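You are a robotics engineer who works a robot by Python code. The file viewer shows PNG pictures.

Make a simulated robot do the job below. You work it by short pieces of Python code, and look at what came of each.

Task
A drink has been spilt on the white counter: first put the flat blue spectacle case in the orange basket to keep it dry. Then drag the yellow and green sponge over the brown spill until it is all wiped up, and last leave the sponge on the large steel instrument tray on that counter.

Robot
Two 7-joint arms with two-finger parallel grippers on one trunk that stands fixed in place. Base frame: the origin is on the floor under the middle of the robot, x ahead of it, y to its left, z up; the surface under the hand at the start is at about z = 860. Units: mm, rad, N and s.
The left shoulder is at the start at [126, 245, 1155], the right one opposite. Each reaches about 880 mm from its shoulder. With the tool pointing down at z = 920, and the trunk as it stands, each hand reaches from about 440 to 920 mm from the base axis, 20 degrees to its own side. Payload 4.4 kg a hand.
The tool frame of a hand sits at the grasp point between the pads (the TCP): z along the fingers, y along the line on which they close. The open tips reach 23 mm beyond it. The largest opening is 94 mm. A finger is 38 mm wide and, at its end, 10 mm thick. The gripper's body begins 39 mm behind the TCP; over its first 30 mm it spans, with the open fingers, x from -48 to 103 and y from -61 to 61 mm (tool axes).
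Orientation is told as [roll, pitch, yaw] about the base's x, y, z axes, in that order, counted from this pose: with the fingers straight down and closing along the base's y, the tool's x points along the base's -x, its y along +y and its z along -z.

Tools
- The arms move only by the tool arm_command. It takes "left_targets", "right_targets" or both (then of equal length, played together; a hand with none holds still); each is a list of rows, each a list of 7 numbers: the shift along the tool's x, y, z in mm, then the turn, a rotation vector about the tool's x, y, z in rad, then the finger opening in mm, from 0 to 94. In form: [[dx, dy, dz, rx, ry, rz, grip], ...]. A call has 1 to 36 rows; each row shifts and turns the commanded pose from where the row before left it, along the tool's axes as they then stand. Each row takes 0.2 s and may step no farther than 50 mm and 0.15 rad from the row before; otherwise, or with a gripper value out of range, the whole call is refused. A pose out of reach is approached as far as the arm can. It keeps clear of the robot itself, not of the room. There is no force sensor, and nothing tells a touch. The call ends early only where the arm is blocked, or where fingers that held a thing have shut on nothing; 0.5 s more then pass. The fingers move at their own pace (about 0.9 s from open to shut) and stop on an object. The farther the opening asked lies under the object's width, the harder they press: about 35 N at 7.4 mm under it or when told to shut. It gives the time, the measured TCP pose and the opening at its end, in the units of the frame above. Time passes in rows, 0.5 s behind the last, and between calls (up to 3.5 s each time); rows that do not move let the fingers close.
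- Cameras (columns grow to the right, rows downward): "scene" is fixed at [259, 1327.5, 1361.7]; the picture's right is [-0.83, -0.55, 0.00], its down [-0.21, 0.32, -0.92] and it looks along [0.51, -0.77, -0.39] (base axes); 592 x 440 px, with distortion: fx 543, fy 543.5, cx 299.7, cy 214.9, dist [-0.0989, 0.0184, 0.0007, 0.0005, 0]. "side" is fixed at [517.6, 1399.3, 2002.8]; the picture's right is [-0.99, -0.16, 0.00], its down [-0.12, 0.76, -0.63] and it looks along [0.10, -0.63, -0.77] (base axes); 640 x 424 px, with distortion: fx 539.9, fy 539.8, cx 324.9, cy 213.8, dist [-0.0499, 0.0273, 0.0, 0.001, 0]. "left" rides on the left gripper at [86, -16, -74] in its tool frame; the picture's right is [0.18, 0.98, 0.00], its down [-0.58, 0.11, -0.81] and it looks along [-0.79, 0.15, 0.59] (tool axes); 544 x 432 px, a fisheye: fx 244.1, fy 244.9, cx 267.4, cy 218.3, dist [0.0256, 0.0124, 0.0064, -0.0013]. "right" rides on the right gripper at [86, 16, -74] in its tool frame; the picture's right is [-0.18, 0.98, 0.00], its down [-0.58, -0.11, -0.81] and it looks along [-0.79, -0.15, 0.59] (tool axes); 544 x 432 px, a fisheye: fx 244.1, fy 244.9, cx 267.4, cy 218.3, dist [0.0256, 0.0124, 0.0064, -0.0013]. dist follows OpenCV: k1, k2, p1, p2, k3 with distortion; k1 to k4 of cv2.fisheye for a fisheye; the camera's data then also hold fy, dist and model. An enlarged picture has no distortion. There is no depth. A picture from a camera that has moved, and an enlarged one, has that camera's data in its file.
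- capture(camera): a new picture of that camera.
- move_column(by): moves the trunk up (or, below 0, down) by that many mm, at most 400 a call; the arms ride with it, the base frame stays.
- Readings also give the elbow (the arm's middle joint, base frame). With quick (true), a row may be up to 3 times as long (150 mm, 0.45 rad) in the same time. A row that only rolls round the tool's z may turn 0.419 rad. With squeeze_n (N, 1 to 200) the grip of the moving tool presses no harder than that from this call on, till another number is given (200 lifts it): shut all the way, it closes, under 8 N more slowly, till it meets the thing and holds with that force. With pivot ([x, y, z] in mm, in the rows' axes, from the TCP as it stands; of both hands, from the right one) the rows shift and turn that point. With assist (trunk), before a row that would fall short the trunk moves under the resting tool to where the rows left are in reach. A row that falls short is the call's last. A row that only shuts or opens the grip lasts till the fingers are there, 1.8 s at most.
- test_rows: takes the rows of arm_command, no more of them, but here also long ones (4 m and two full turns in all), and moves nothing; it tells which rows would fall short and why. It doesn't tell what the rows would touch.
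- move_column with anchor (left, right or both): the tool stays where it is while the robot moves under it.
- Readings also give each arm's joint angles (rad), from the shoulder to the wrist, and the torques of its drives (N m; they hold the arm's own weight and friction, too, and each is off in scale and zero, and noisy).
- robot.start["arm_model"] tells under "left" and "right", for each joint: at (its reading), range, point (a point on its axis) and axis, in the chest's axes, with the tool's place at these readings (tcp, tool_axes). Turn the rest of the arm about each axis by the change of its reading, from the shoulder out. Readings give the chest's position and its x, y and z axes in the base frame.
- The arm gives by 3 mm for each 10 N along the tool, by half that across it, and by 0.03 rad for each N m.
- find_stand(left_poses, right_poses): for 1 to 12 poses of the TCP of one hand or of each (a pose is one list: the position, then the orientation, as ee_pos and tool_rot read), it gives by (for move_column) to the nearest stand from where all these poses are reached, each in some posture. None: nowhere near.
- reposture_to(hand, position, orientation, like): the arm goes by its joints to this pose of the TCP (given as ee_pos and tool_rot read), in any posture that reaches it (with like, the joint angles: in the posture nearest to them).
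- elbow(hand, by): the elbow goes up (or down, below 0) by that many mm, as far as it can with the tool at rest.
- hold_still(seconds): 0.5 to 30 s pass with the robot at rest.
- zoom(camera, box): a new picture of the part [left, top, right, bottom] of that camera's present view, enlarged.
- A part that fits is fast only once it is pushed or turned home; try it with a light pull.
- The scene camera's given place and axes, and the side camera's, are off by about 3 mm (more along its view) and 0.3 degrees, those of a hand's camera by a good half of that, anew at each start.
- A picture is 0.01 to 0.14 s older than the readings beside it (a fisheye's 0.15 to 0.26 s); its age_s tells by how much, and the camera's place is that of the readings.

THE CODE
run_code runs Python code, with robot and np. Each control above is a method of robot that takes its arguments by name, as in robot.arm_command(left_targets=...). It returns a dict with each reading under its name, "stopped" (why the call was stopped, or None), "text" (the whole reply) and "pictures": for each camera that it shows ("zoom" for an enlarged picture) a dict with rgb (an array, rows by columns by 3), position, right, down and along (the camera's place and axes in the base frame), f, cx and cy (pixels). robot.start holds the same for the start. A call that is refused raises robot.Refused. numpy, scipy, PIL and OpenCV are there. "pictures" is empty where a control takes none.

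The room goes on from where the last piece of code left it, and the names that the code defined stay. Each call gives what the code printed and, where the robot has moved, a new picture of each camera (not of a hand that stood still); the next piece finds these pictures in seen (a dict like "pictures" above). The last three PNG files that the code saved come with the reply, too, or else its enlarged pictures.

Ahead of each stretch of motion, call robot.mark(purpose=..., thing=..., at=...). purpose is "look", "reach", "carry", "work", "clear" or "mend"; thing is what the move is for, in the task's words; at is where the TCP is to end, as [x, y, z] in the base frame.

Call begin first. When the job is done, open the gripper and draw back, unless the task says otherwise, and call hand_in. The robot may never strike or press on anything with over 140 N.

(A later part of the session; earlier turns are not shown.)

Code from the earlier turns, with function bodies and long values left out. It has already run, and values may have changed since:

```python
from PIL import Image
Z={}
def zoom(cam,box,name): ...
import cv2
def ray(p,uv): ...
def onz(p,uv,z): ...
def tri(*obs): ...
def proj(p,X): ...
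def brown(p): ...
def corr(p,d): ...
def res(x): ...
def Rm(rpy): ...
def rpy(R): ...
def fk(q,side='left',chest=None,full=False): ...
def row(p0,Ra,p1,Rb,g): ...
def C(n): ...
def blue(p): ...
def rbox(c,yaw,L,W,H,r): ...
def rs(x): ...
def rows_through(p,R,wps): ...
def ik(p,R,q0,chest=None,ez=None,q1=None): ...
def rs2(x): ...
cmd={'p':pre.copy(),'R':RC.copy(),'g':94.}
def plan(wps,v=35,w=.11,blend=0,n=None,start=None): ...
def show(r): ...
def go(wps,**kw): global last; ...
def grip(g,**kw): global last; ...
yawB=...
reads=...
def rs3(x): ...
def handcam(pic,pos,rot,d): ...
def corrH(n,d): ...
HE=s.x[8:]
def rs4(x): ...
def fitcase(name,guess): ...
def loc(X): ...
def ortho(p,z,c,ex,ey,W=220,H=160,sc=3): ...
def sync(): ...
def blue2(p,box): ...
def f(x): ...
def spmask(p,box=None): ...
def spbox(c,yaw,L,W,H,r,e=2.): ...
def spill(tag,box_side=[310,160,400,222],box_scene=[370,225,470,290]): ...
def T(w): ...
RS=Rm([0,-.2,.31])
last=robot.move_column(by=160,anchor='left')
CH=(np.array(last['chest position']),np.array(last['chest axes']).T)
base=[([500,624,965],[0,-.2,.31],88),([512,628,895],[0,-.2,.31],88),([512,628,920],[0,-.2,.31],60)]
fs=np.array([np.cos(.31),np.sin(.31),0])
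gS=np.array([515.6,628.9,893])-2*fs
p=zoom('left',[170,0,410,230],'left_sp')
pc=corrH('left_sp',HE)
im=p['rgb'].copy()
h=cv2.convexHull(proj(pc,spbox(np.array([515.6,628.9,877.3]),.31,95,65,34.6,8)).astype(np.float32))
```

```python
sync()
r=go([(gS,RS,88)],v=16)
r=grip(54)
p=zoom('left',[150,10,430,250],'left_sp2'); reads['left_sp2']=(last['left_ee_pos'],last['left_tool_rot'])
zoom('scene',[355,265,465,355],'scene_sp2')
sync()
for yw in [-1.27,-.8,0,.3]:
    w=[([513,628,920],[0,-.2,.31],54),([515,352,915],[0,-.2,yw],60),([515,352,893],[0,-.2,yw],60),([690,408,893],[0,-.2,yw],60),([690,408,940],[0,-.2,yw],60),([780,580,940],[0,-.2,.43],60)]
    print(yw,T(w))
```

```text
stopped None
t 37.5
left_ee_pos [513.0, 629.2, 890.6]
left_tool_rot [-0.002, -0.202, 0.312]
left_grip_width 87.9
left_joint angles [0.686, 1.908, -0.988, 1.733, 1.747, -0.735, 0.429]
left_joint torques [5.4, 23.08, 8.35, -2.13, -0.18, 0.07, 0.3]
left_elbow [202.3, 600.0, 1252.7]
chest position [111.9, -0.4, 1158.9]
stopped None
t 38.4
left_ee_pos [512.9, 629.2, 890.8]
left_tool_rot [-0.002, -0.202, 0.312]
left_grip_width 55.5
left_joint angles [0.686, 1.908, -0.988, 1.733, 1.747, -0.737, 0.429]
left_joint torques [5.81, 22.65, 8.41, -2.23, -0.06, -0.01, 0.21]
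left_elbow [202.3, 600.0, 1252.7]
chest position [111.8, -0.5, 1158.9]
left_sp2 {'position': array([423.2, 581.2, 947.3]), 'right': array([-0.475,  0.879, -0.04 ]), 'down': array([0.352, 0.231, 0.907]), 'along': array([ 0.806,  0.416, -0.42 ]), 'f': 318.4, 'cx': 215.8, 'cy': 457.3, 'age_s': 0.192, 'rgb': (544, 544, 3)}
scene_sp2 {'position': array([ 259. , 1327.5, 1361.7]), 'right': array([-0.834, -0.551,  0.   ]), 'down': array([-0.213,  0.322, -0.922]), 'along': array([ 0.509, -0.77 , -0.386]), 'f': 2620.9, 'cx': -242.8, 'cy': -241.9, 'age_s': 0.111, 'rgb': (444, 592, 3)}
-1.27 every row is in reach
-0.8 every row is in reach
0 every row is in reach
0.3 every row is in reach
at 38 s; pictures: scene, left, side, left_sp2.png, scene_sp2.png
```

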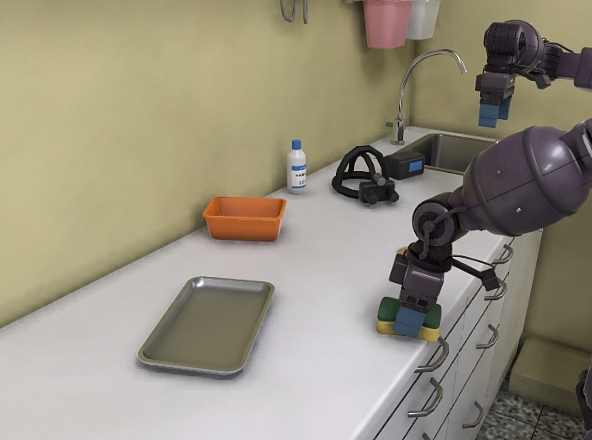

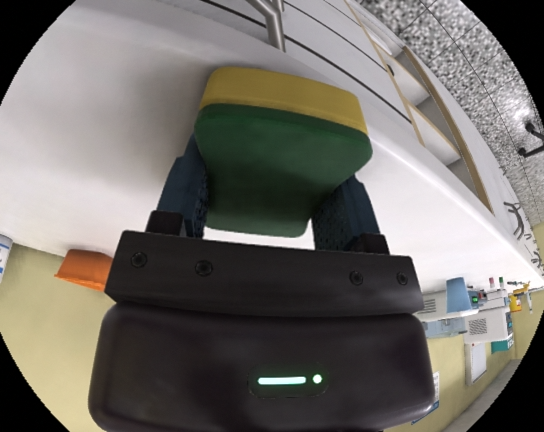

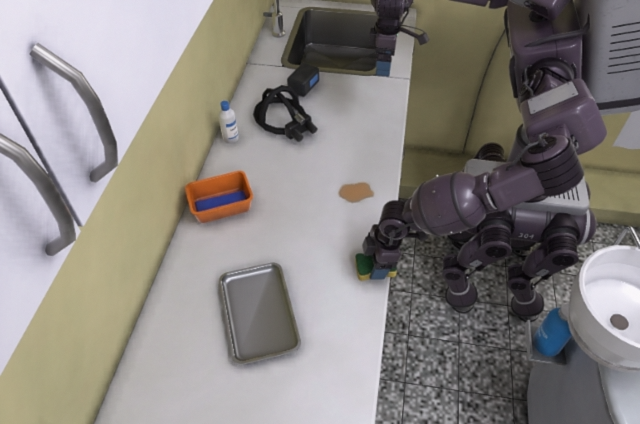

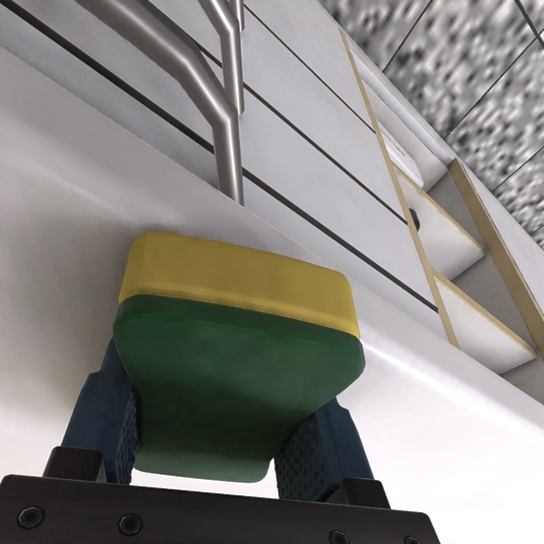

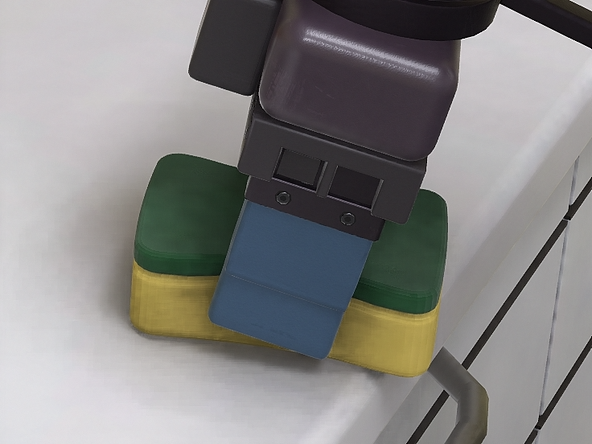

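```python
c,cont=brown(Z['side_s1']);SP=np.array([onz(C('side_s1'),q,860.7) for q in cont])
for a in [0,.1,.2,.3,.4,.5]:
    e=np.array([np.cos(a),np.sin(a),0]);n_=np.array([-e[1],e[0],0]);u=(SP-[600,380,0])@e;v=(SP-[600,380,0])@n_
    print(a,u.min().round(),u.max().round(),v.min().round(),v.max().round())
aw=.35; ew=np.array([np.cos(aw),np.sin(aw),0]);nw=np.array([-ew[1],ew[0],0]); RW=Rm([0,-.202,aw-np.pi/2])
def W(u,v,z): return np.array([600,380,z])+u*ew+v*nw
r=grip(50)
robot.mark(purpose="carry",thing="yellow and green sponge",at=[float(v) for v in W(-80,0,890)])
p0=cmd['p'].copy()
r=go([(p0+[0,-8,32],Rm([0,-.202,.26]),50),(W(-80,12,922),Rm([0,-.202,aw-np.pi/2+.05]),50),(W(-80,0,895),RW,50)],v=28,w=.13,blend=10)
zoom('scene',[395,205,500,290],'scene_w0');
```

```text
0 -55.0 43.0 -43.0 38.0
0.1 -55.0 44.0 -41.0 37.0
0.2 -55.0 45.0 -38.0 36.0
0.3 -54.0 45.0 -36.0 35.0
0.4 -53.0 45.0 -36.0 35.0
0.5 -51.0 44.0 -37.0 34.0
stopped stopped in row 1 (left hand): the held thing left the tool; the commanded pose is now the measured one
t 39.9
left_ee_pos [514.3, 627.9, 893.2]
left_tool_rot [-0.002, -0.202, 0.312]
left_grip_width 51.2
left_joint angles [0.686, 1.908, -0.988, 1.735, 1.747, -0.735, 0.429]
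left_joint torques [5.63, 22.91, 8.48, -2.11, -0.02, 0.03, 0.24]
left_elbow [199.3, 605.8, 1254.6]
chest position [111.9, -0.5, 1158.9]
stopped None
t 43.6
left_ee_pos [526.0, 351.4, 896.5]
left_tool_rot [-0.002, -0.2, -1.221]
left_grip_width 51.5
left_joint angles [0.89, 1.599, -0.864, 2.135, 1.525, -1.082, -0.44]
left_joint torques [7.85, 15.59, 9.42, 1.25, -0.03, 0.05, 0.3]
left_elbow [266.2, 599.2, 1161.7]
chest position [111.9, -0.5, 1158.9]
scene_w0 {'position': array([ 259. , 1327.5, 1361.7]), 'right': array([-0.834, -0.551,  0.   ]), 'down': array([-0.213,  0.322, -0.922]), 'along': array([ 0.509, -0.77 , -0.386]), 'f': 2796.9, 'cx': -473.8, 'cy': 51.9, 'age_s': 0.106, 'rgb': (444, 592, 3)}
at 44 s; pictures: scene, left, side, scene_w0.png
```

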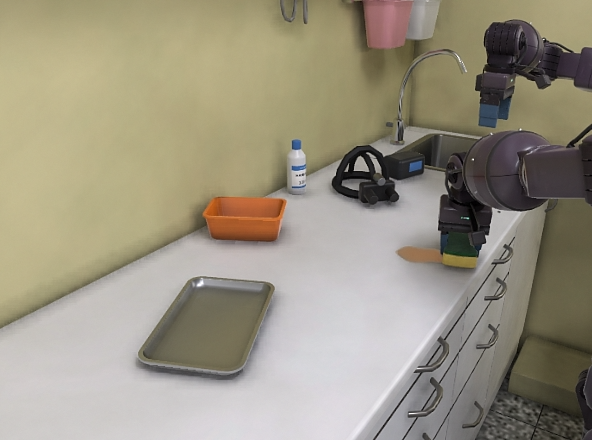

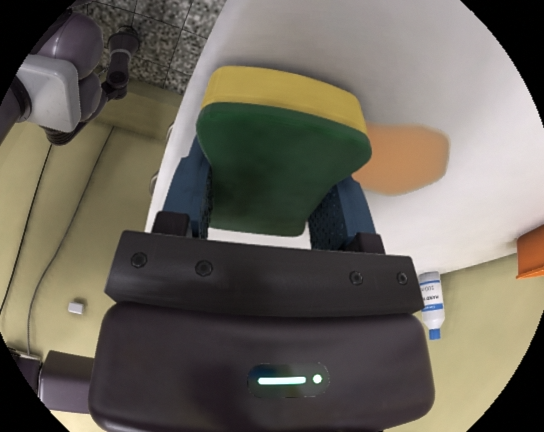

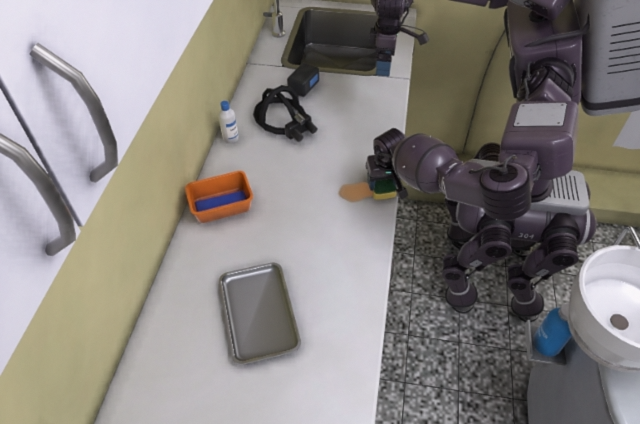

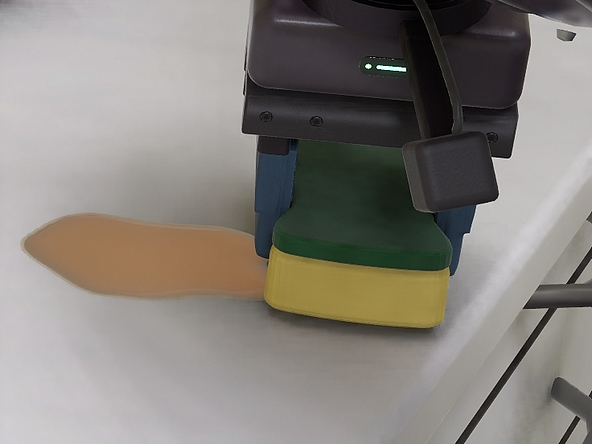

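```python
cmd['p']=cmd['p']+[.8,-.6,1.2]
robot.mark(purpose="work",thing="brown spill",at=[float(v) for v in W(85,0,889)])
r=go([(W(-79,0,889),RW,50),(W(85,0,889),RW,50)],v=7)
spill('s2',[295,155,400,225],[355,215,480,295])
zoom('scene',[355,210,480,290],'scene_w1');
```

```text
stopped None
t 49.4
left_ee_pos [679.4, 409.7, 891.1]
left_tool_rot [-0.004, -0.202, -1.218]
left_grip_width 51.5
left_joint angles [1.082, 1.311, -0.857, 1.524, 1.588, -1.29, -0.808]
left_joint torques [12.03, 15.68, 9.96, 0.68, -0.19, 0.09, 0.15]
left_elbow [348.0, 556.4, 1100.5]
chest position [111.5, -0.0, 1159.0]
scene_w1 {'position': array([ 259. , 1327.5, 1361.7]), 'right': array([-0.834, -0.551,  0.   ]), 'down': array([-0.213,  0.322, -0.922]), 'along': array([ 0.509, -0.77 , -0.386]), 'f': 2528.3, 'cx': -257.9, 'cy': 56.9, 'age_s': 0.098, 'rgb': (444, 592, 3)}
at 49 s; pictures: scene, left, side, spill.png, scene_w1.png
```

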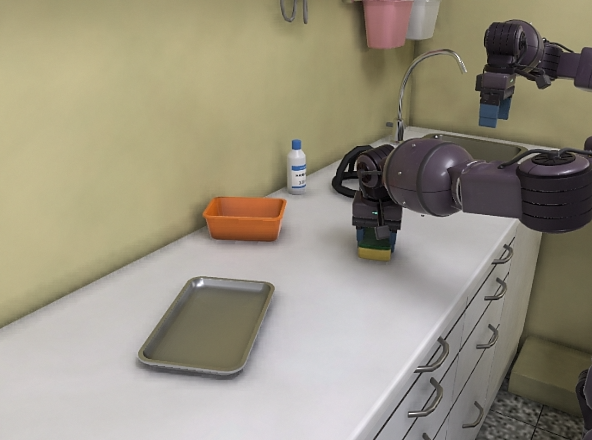

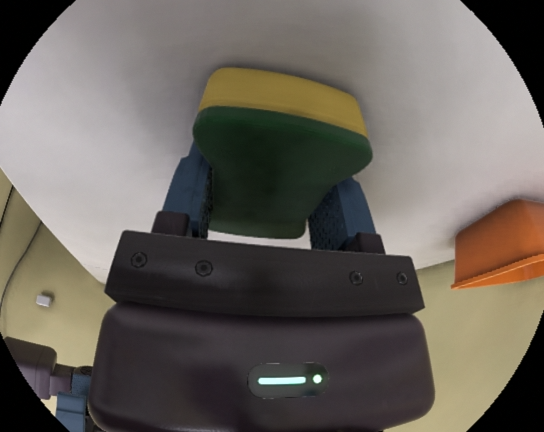

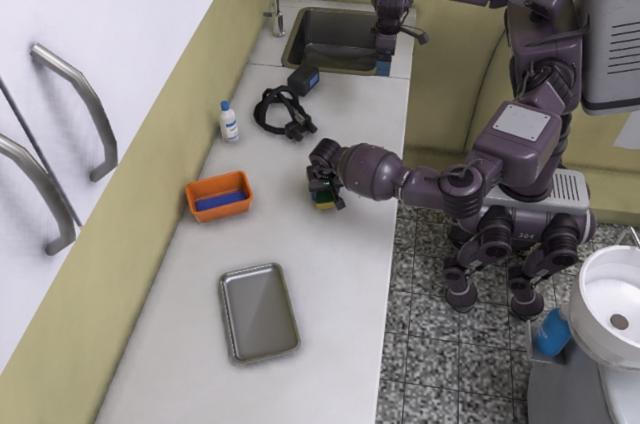

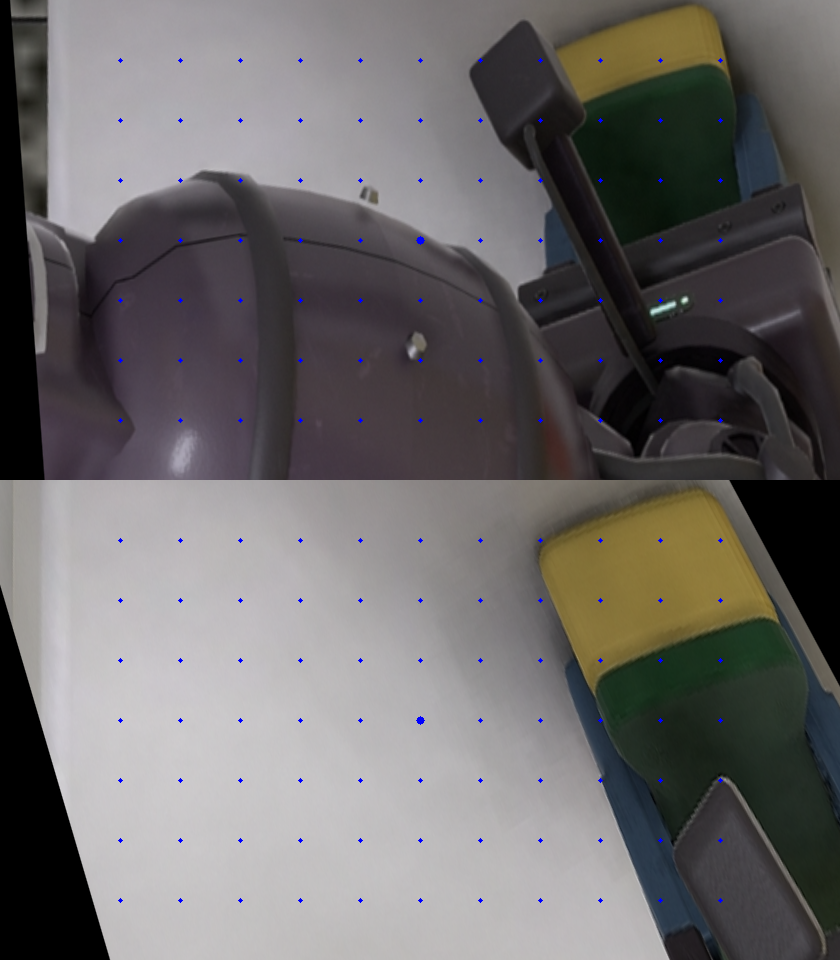

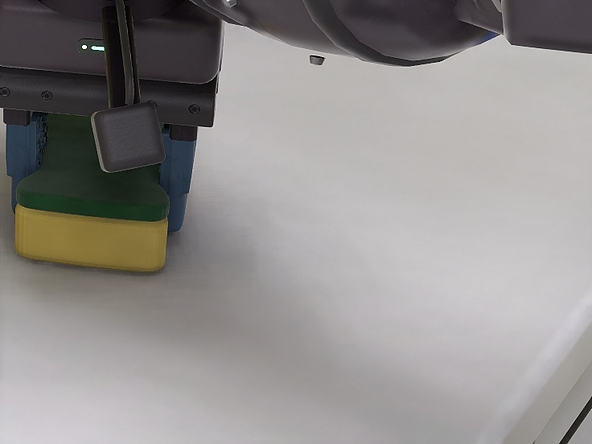

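```python
yawT=.425; ft=np.array([np.cos(yawT),np.sin(yawT),0]); lt=np.array([-ft[1],ft[0],0]); RT_=Rm([0,-.202,yawT])
gT=np.array([775.2,800.9,895])-28*lt-5*ft
robot.mark(purpose="carry",thing="yellow and green sponge",at=[float(v) for v in gT])
r=go([(cmd['p']+[2,3,35],RW,50),([765,560,942],RT_,50)],v=26,w=.13,blend=10)
spill('s3',[295,155,400,225],[345,215,490,295])
zoom('scene',[345,205,500,300],'scene_w2');zoom('right',[380,0,540,200],'right_w2');
```

```text
stopped None
t 53.1
left_ee_pos [764.7, 559.5, 942.5]
left_tool_rot [-0.004, -0.202, 0.427]
left_grip_width 51.5
left_joint angles [1.274, 1.243, -0.888, 1.018, 1.388, -1.34, 0.482]
left_joint torques [14.62, 16.84, 9.21, 1.51, -0.15, 0.03, 0.28]
left_elbow [390.1, 531.5, 1124.0]
chest position [111.8, 0.2, 1159.0]
scene_w2 {'position': array([ 259. , 1327.5, 1361.7]), 'right': array([-0.834, -0.551,  0.   ]), 'down': array([-0.213,  0.322, -0.922]), 'along': array([ 0.509, -0.77 , -0.386]), 'f': 2033.7, 'cx': -169.9, 'cy': 79.2, 'age_s': 0.116, 'rgb': (444, 592, 3)}
right_w2 {'position': array([ 474.1,   86. , 1175.8]), 'right': array([0.188, 0.982, 0.003]), 'down': array([ 0.578, -0.113,  0.808]), 'along': array([ 0.794, -0.15 , -0.589]), 'f': 263.5, 'cx': -21.2, 'cy': 564.9, 'age_s': 0.228, 'rgb': (544, 544, 3)}
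at 53 s; pictures: scene, left, side, spill.png, scene_w2.png, right_w2.png
```

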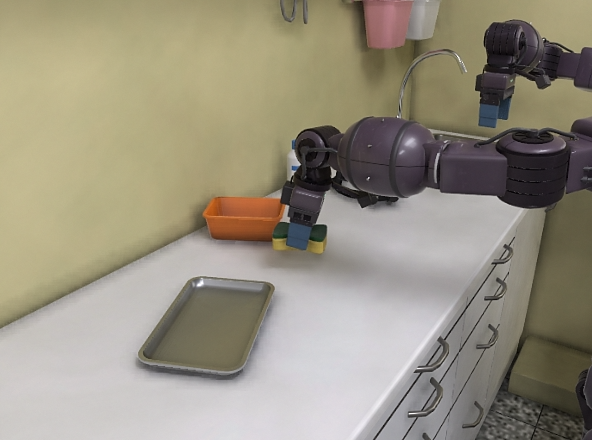

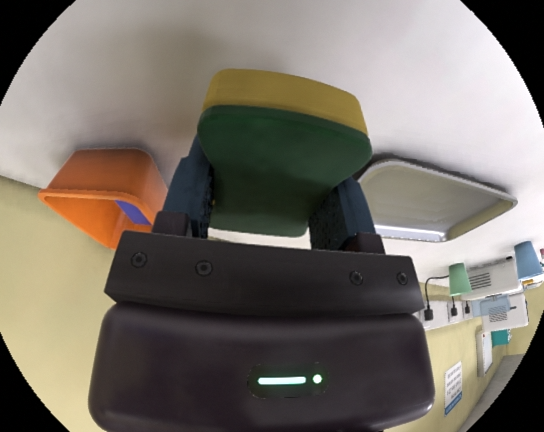

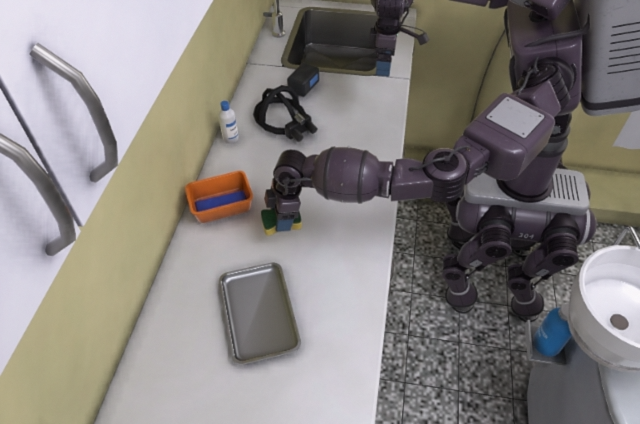

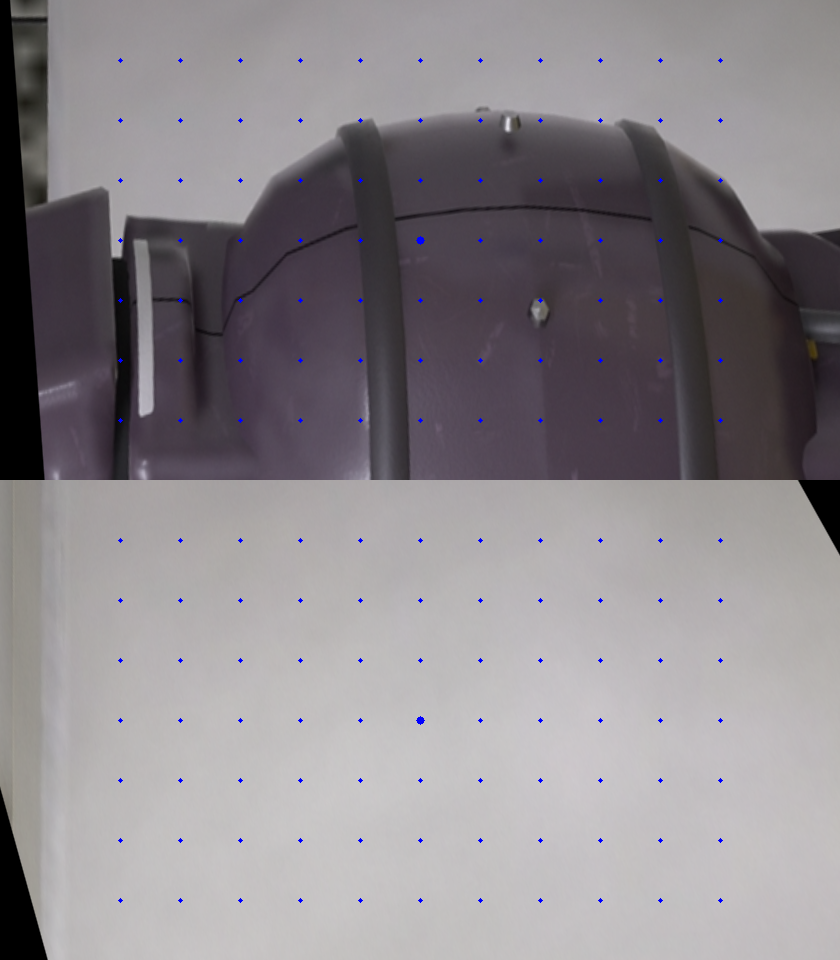

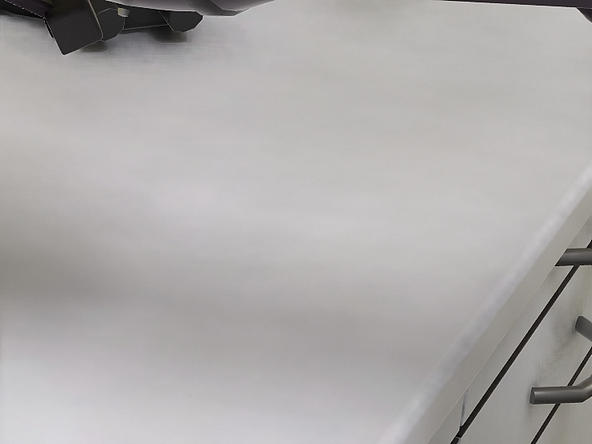

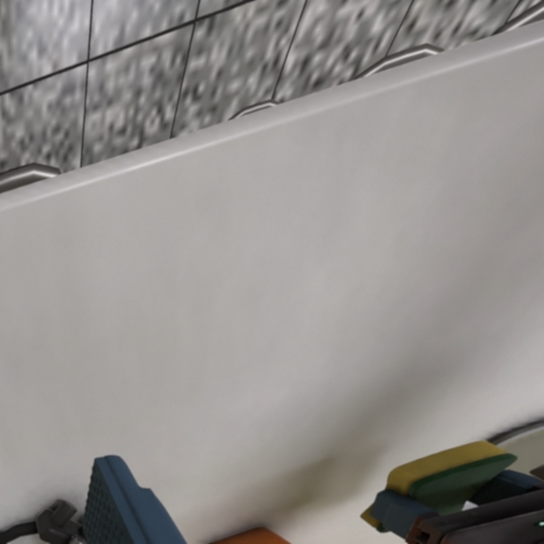

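```python
last=robot.move_column(by=-160,anchor='left'); print(last['text'])
CH=(np.array(last['chest position']),np.array(last['chest axes']).T); sync()
for off in [0,15,28]:
    g_=np.array([775.2,800.9,895])-off*lt-4*ft
    print(off,T([(g_+[0,0,42],[0,-.202,yawT],50),(g_,[0,-.202,yawT],50)]),ik(g_+[0,0,42],RT_,np.array(last['left_joint angles'])))
tcn=[775.2,800.9]
Image.fromarray(np.hstack([ortho(C('side_tray'),863,tcn,ft,lt,W=200,H=300,sc=2),ortho(C('side_tray'),880,tcn,ft,lt,W=200,H=300,sc=2)])).save('o1.png')
```

```text
t: 56.2
left_ee_pos: [766.1, 559.5, 945.3]
left_tool_rot: [-0.004, -0.207, 0.422]
left_grip_width: 51.5
left_joint angles: [1.604, 1.827, -0.571, 1.496, 1.606, -1.557, 0.623]
left_joint torques: [7.61, 18.05, 10.1, -1.16, -0.24, 0.06, 0.21]
left_elbow: [396.9, 586.2, 1046.0]
right_ee_pos: [560.9, 69.4, 940.6]
right_tool_rot: [0.001, -0.001, -0.004]
right_grip_width: 94.1
right_joint angles: [2.267, 0.567, -0.918, 2.044, -1.496, 1.995, -1.176]
right_joint torques: [22.18, 5.31, 6.64, 0.05, -0.16, -0.03, 0.08]
right_elbow: [649.9, -230.5, 960.5]
trunk travel left (down, up): [-7.0, 382.0]
chest position: [227.3, -0.2, 998.6]
chest axes: [[0.6515, 0.0, -0.7587], [0.0, 1.0, 0.0], [0.7587, 0.0, 0.6515]]
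0 left hand would fall short: row 1 (row 1: the arm is stretched; short by 8.0 mm and 0.0 rad; another posture of the arm reaches the last pose; with assist the robot looks for a place from which the rows are in reach) (array([ 2.372,  1.49 , -1.549,  0.176,  1.791, -1.498, -0.353]), np.float64(5.230174395649031), array([ 516.998,  518.244, 1047.097]))
15 every row is in reach (array([ 2.244,  1.476, -0.88 ,  0.228,  1.241, -1.568, -0.31 ]), np.float64(0.0006880132570033293), array([ 515.892,  519.887, 1042.522]))
28 every row is in reach (array([ 2.113,  1.53 , -0.786,  0.415,  1.269, -1.597, -0.198]), np.float64(0.0001400800576946001), array([ 496.582,  536.772, 1029.14 ]))
at 56 s; pictures: scene, right, side, o1.png
```

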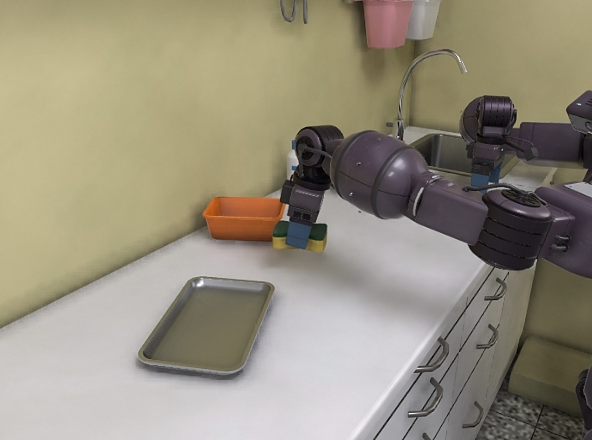

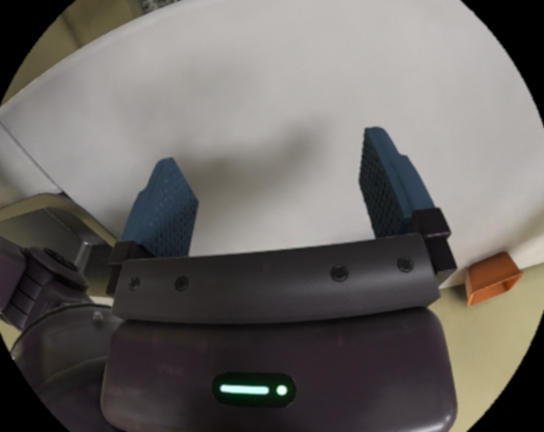

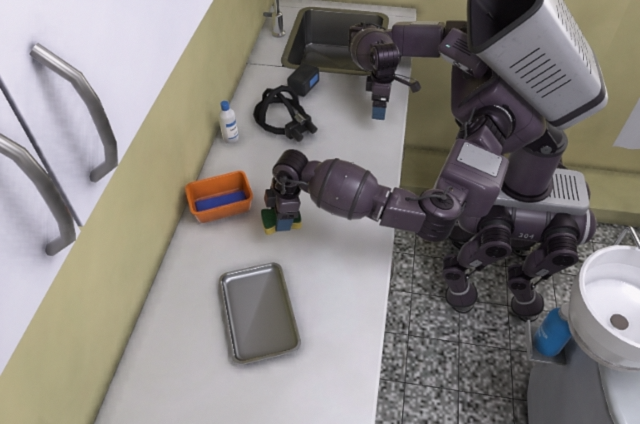

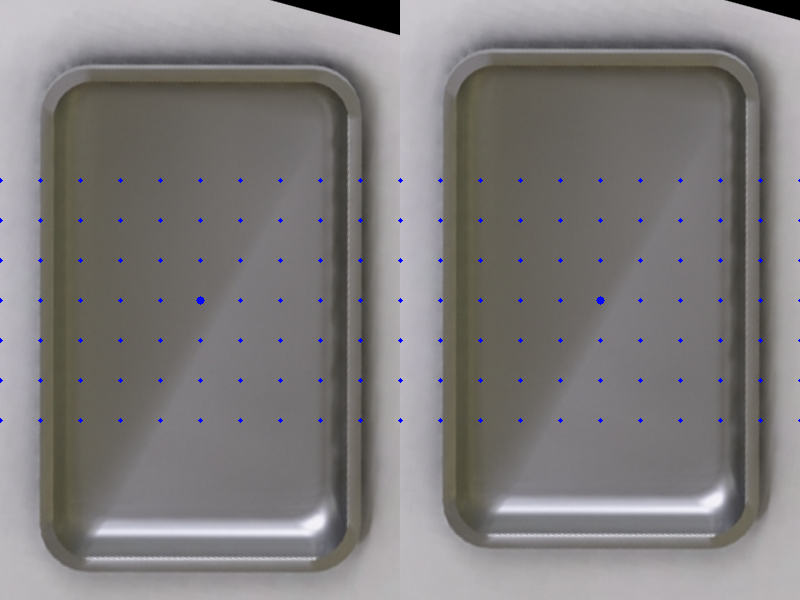

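```python
cmd['p'][2]=943.3; cmd['R']=Rm([-.002,-.204,.424])
gT=np.array([775.2,800.9,894.5])-32*lt-6*ft
robot.mark(purpose="carry",thing="yellow and green sponge",at=[float(v) for v in gT])
r=go([(gT+[-1,-8,42],RT_,50),(gT,RT_,50)],v=21,blend=10)
zoom('scene',[150,255,290,375],'scene_t1');zoom('side',[205,255,315,360],'side_t1');
```

```text
stopped None
t 59.3
left_ee_pos [782.6, 770.1, 896.2]
left_tool_rot [0.004, -0.202, 0.429]
left_grip_width 51.5
left_joint angles [1.843, 1.55, -0.576, 0.56, 1.288, -1.562, -0.115]
left_joint torques [8.52, 16.49, 5.31, 3.17, 0.11, -0.04, 0.29]
left_elbow [478.2, 550.9, 997.6]
chest position [227.4, -0.4, 998.7]
scene_t1 {'position': array([ 259. , 1327.5, 1361.7]), 'right': array([-0.834, -0.551,  0.   ]), 'down': array([-0.213,  0.322, -0.922]), 'along': array([ 0.509, -0.77 , -0.386]), 'f': 1969.8, 'cx': 589.5, 'cy': -145.5, 'age_s': 0.09, 'rgb': (444, 592, 3)}
side_t1 {'position': array([ 517.6, 1399.3, 2002.8]), 'right': array([-0.987, -0.162,  0.   ]), 'down': array([-0.125,  0.764, -0.633]), 'along': array([ 0.102, -0.625, -0.774]), 'f': 2152.2, 'cx': 580.3, 'cy': -164.3, 'age_s': 0.125, 'rgb': (422, 640, 3)}
at 59 s; pictures: scene, left, side, scene_t1.png, side_t1.png
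```

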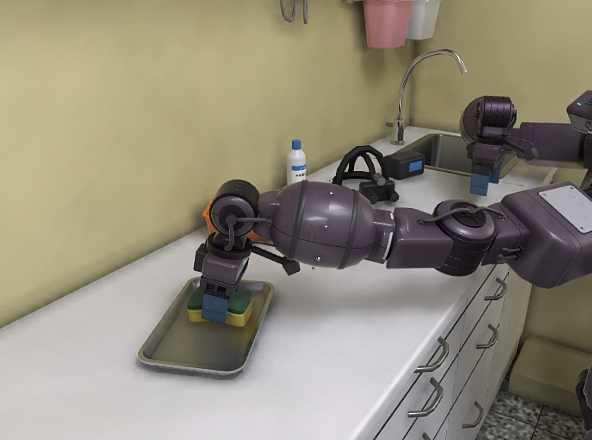

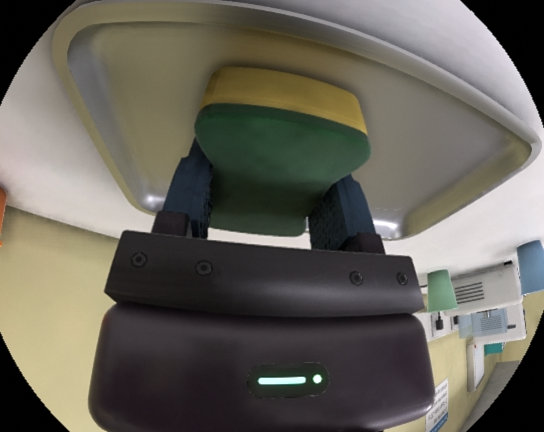

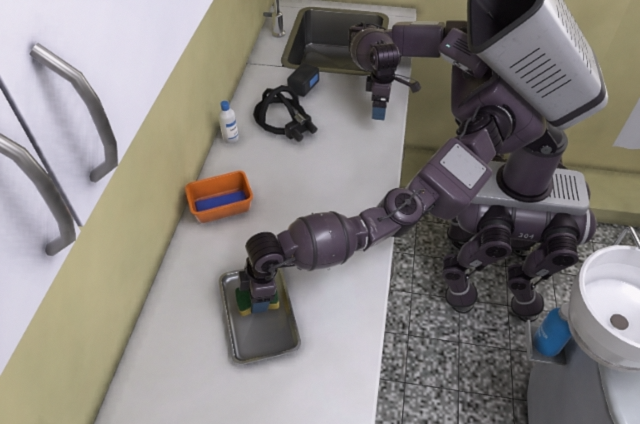

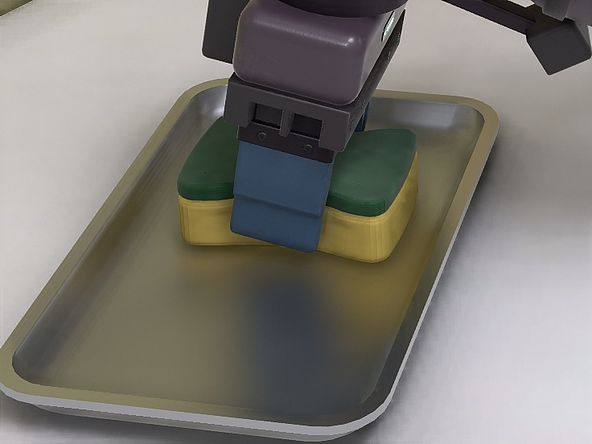

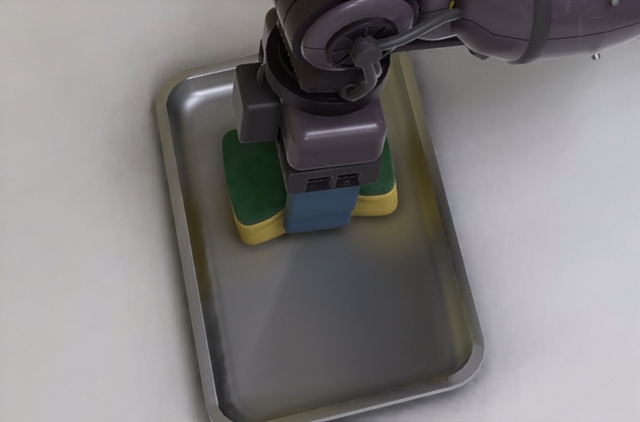

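```python
robot.mark(purpose="clear",thing="yellow and green sponge",at=[745,720,1020])
r=grip(90)
r=go([(cmd['p']-RT_[:,2]*55,RT_,90),([745,720,1020],RT_,90)],v=25,blend=8)
zoom('side',[205,255,315,375],'side_t2');zoom('side',[175,160,265,232],'side_b5');zoom('right',[380,0,540,200],'right_w3');
```

```text
stopped None
t 60.3
left_ee_pos [781.6, 769.5, 895.3]
left_tool_rot [0.004, -0.202, 0.429]
left_grip_width 89.5
left_joint angles [1.841, 1.55, -0.576, 0.56, 1.288, -1.559, -0.115]
left_joint torques [9.47, 18.35, 5.55, 3.2, 0.03, 0.0, 0.22]
left_elbow [476.5, 551.1, 996.6]
chest position [227.6, -0.2, 998.5]
stopped None
t 62.4
left_ee_pos [744.0, 721.4, 1019.3]
left_tool_rot [0.004, -0.202, 0.429]
left_grip_width 89.5
left_joint angles [1.876, 1.758, -0.567, 0.932, 1.401, -1.775, 0.108]
left_joint torques [7.98, 15.65, 7.9, 1.95, -0.1, -0.03, 0.17]
left_elbow [420.2, 576.9, 1047.1]
chest position [227.6, -0.2, 998.5]
side_t2 {'position': array([ 517.6, 1399.3, 2002.8]), 'right': array([-0.987, -0.162,  0.   ]), 'down': array([-0.125,  0.764, -0.633]), 'along': array([ 0.102, -0.625, -0.774]), 'f': 1882.7, 'cx': 547.8, 'cy': -143.7, 'age_s': 0.095, 'rgb': (422, 640, 3)}
side_b5 {'position': array([ 517.6, 1399.3, 2002.8]), 'right': array([-0.987, -0.162,  0.   ]), 'down': array([-0.125,  0.764, -0.633]), 'along': array([ 0.102, -0.625, -0.774]), 'f': 3151.5, 'cx': 934.5, 'cy': 315.7, 'age_s': 0.095, 'rgb': (422, 640, 3)}
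right_w3 {'position': array([ 475.4,   86.2, 1016.2]), 'right': array([0.188, 0.982, 0.002]), 'down': array([ 0.581, -0.113,  0.806]), 'along': array([ 0.792, -0.15 , -0.591]), 'f': 263.5, 'cx': -21.2, 'cy': 564.9, 'age_s': 0.206, 'rgb': (544, 544, 3)}
at 62 s; pictures: scene, left, side, side_t2.png, side_b5.png, right_w3.png
```

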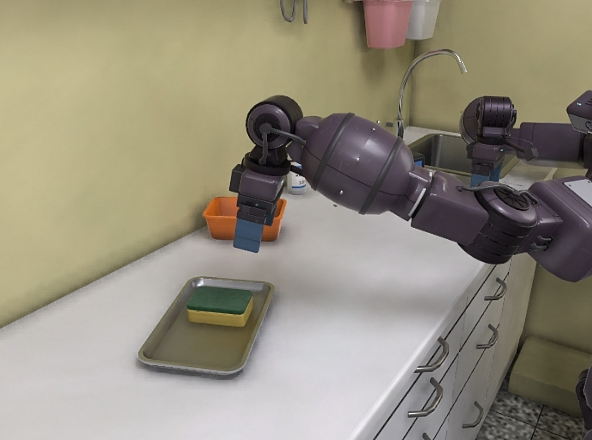

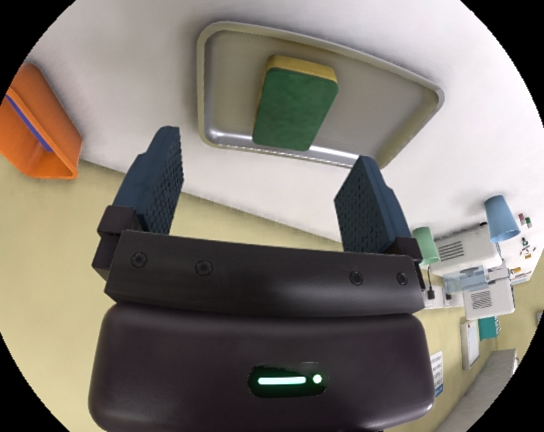

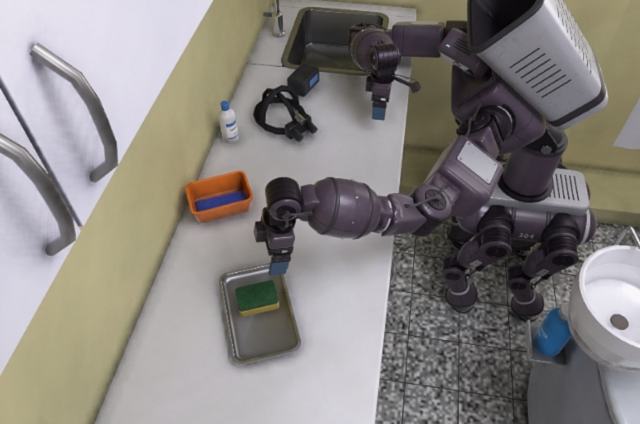

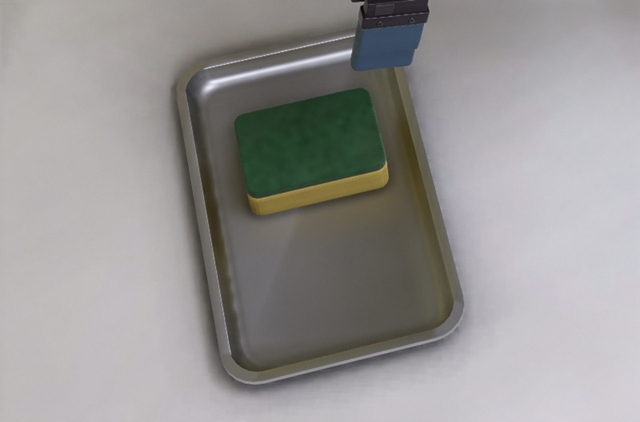

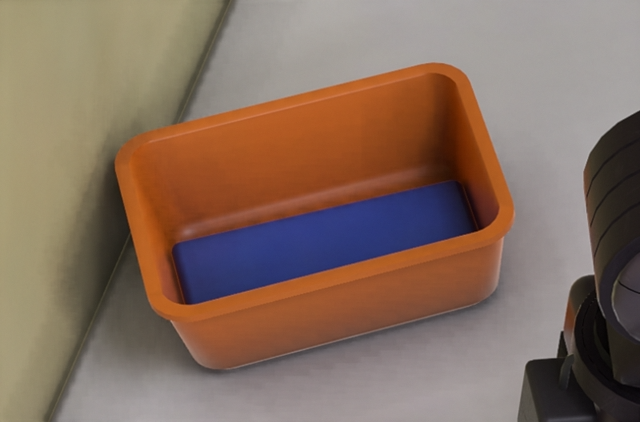

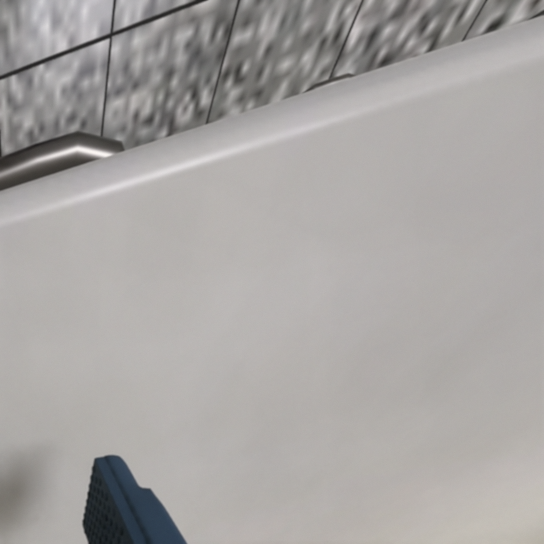

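```python
p=zoom('scene',[345,225,480,300],'scene_end')
a=cv2.GaussianBlur(p['rgb'].astype(np.float32),(0,0),1.2)
d=a[...,0]-a[...,2]
Image.fromarray(np.clip(128+8*(d-np.median(d)),0,255).astype(np.uint8)).save('res.png')
p=zoom('side',[290,140,410,225],'side_end')
```

```text
scene_end {'position': array([ 259. , 1327.5, 1361.7]), 'right': array([-0.834, -0.551,  0.   ]), 'down': array([-0.213,  0.322, -0.922]), 'along': array([ 0.509, -0.77 , -0.386]), 'f': 2342.2, 'cx': -195.7, 'cy': 14.4, 'age_s': 0.094, 'rgb': (444, 592, 3)}
side_end {'position': array([ 517.6, 1399.3, 2002.8]), 'right': array([-0.987, -0.162,  0.   ]), 'down': array([-0.125,  0.764, -0.633]), 'along': array([ 0.102, -0.625, -0.774]), 'f': 2679.3, 'cx': 195.2, 'cy': 366.9, 'age_s': 0.095, 'rgb': (422, 640, 3)}
at 62 s; pictures: scene_end.png, res.png, side_end.png
```

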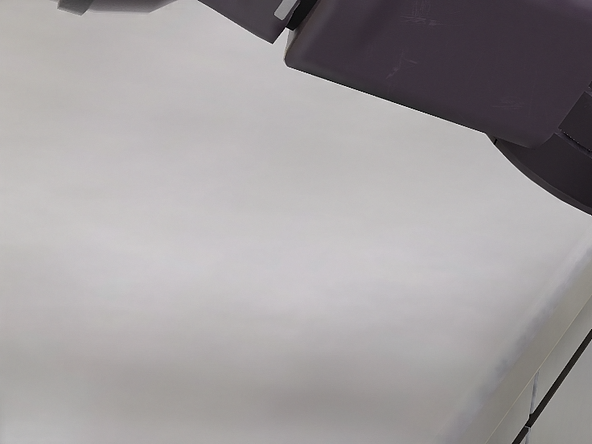

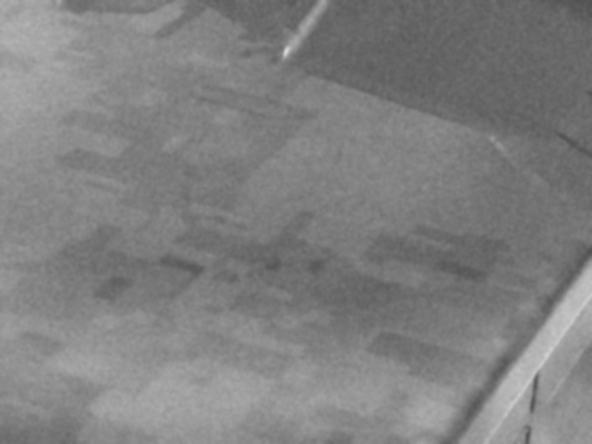

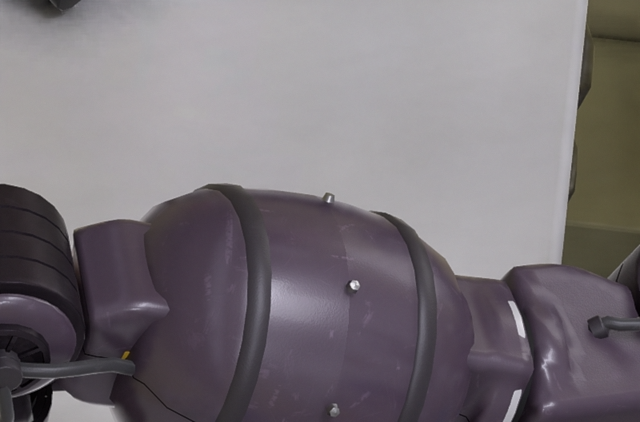

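Request:
hand_in()

```text
Handed in.
```

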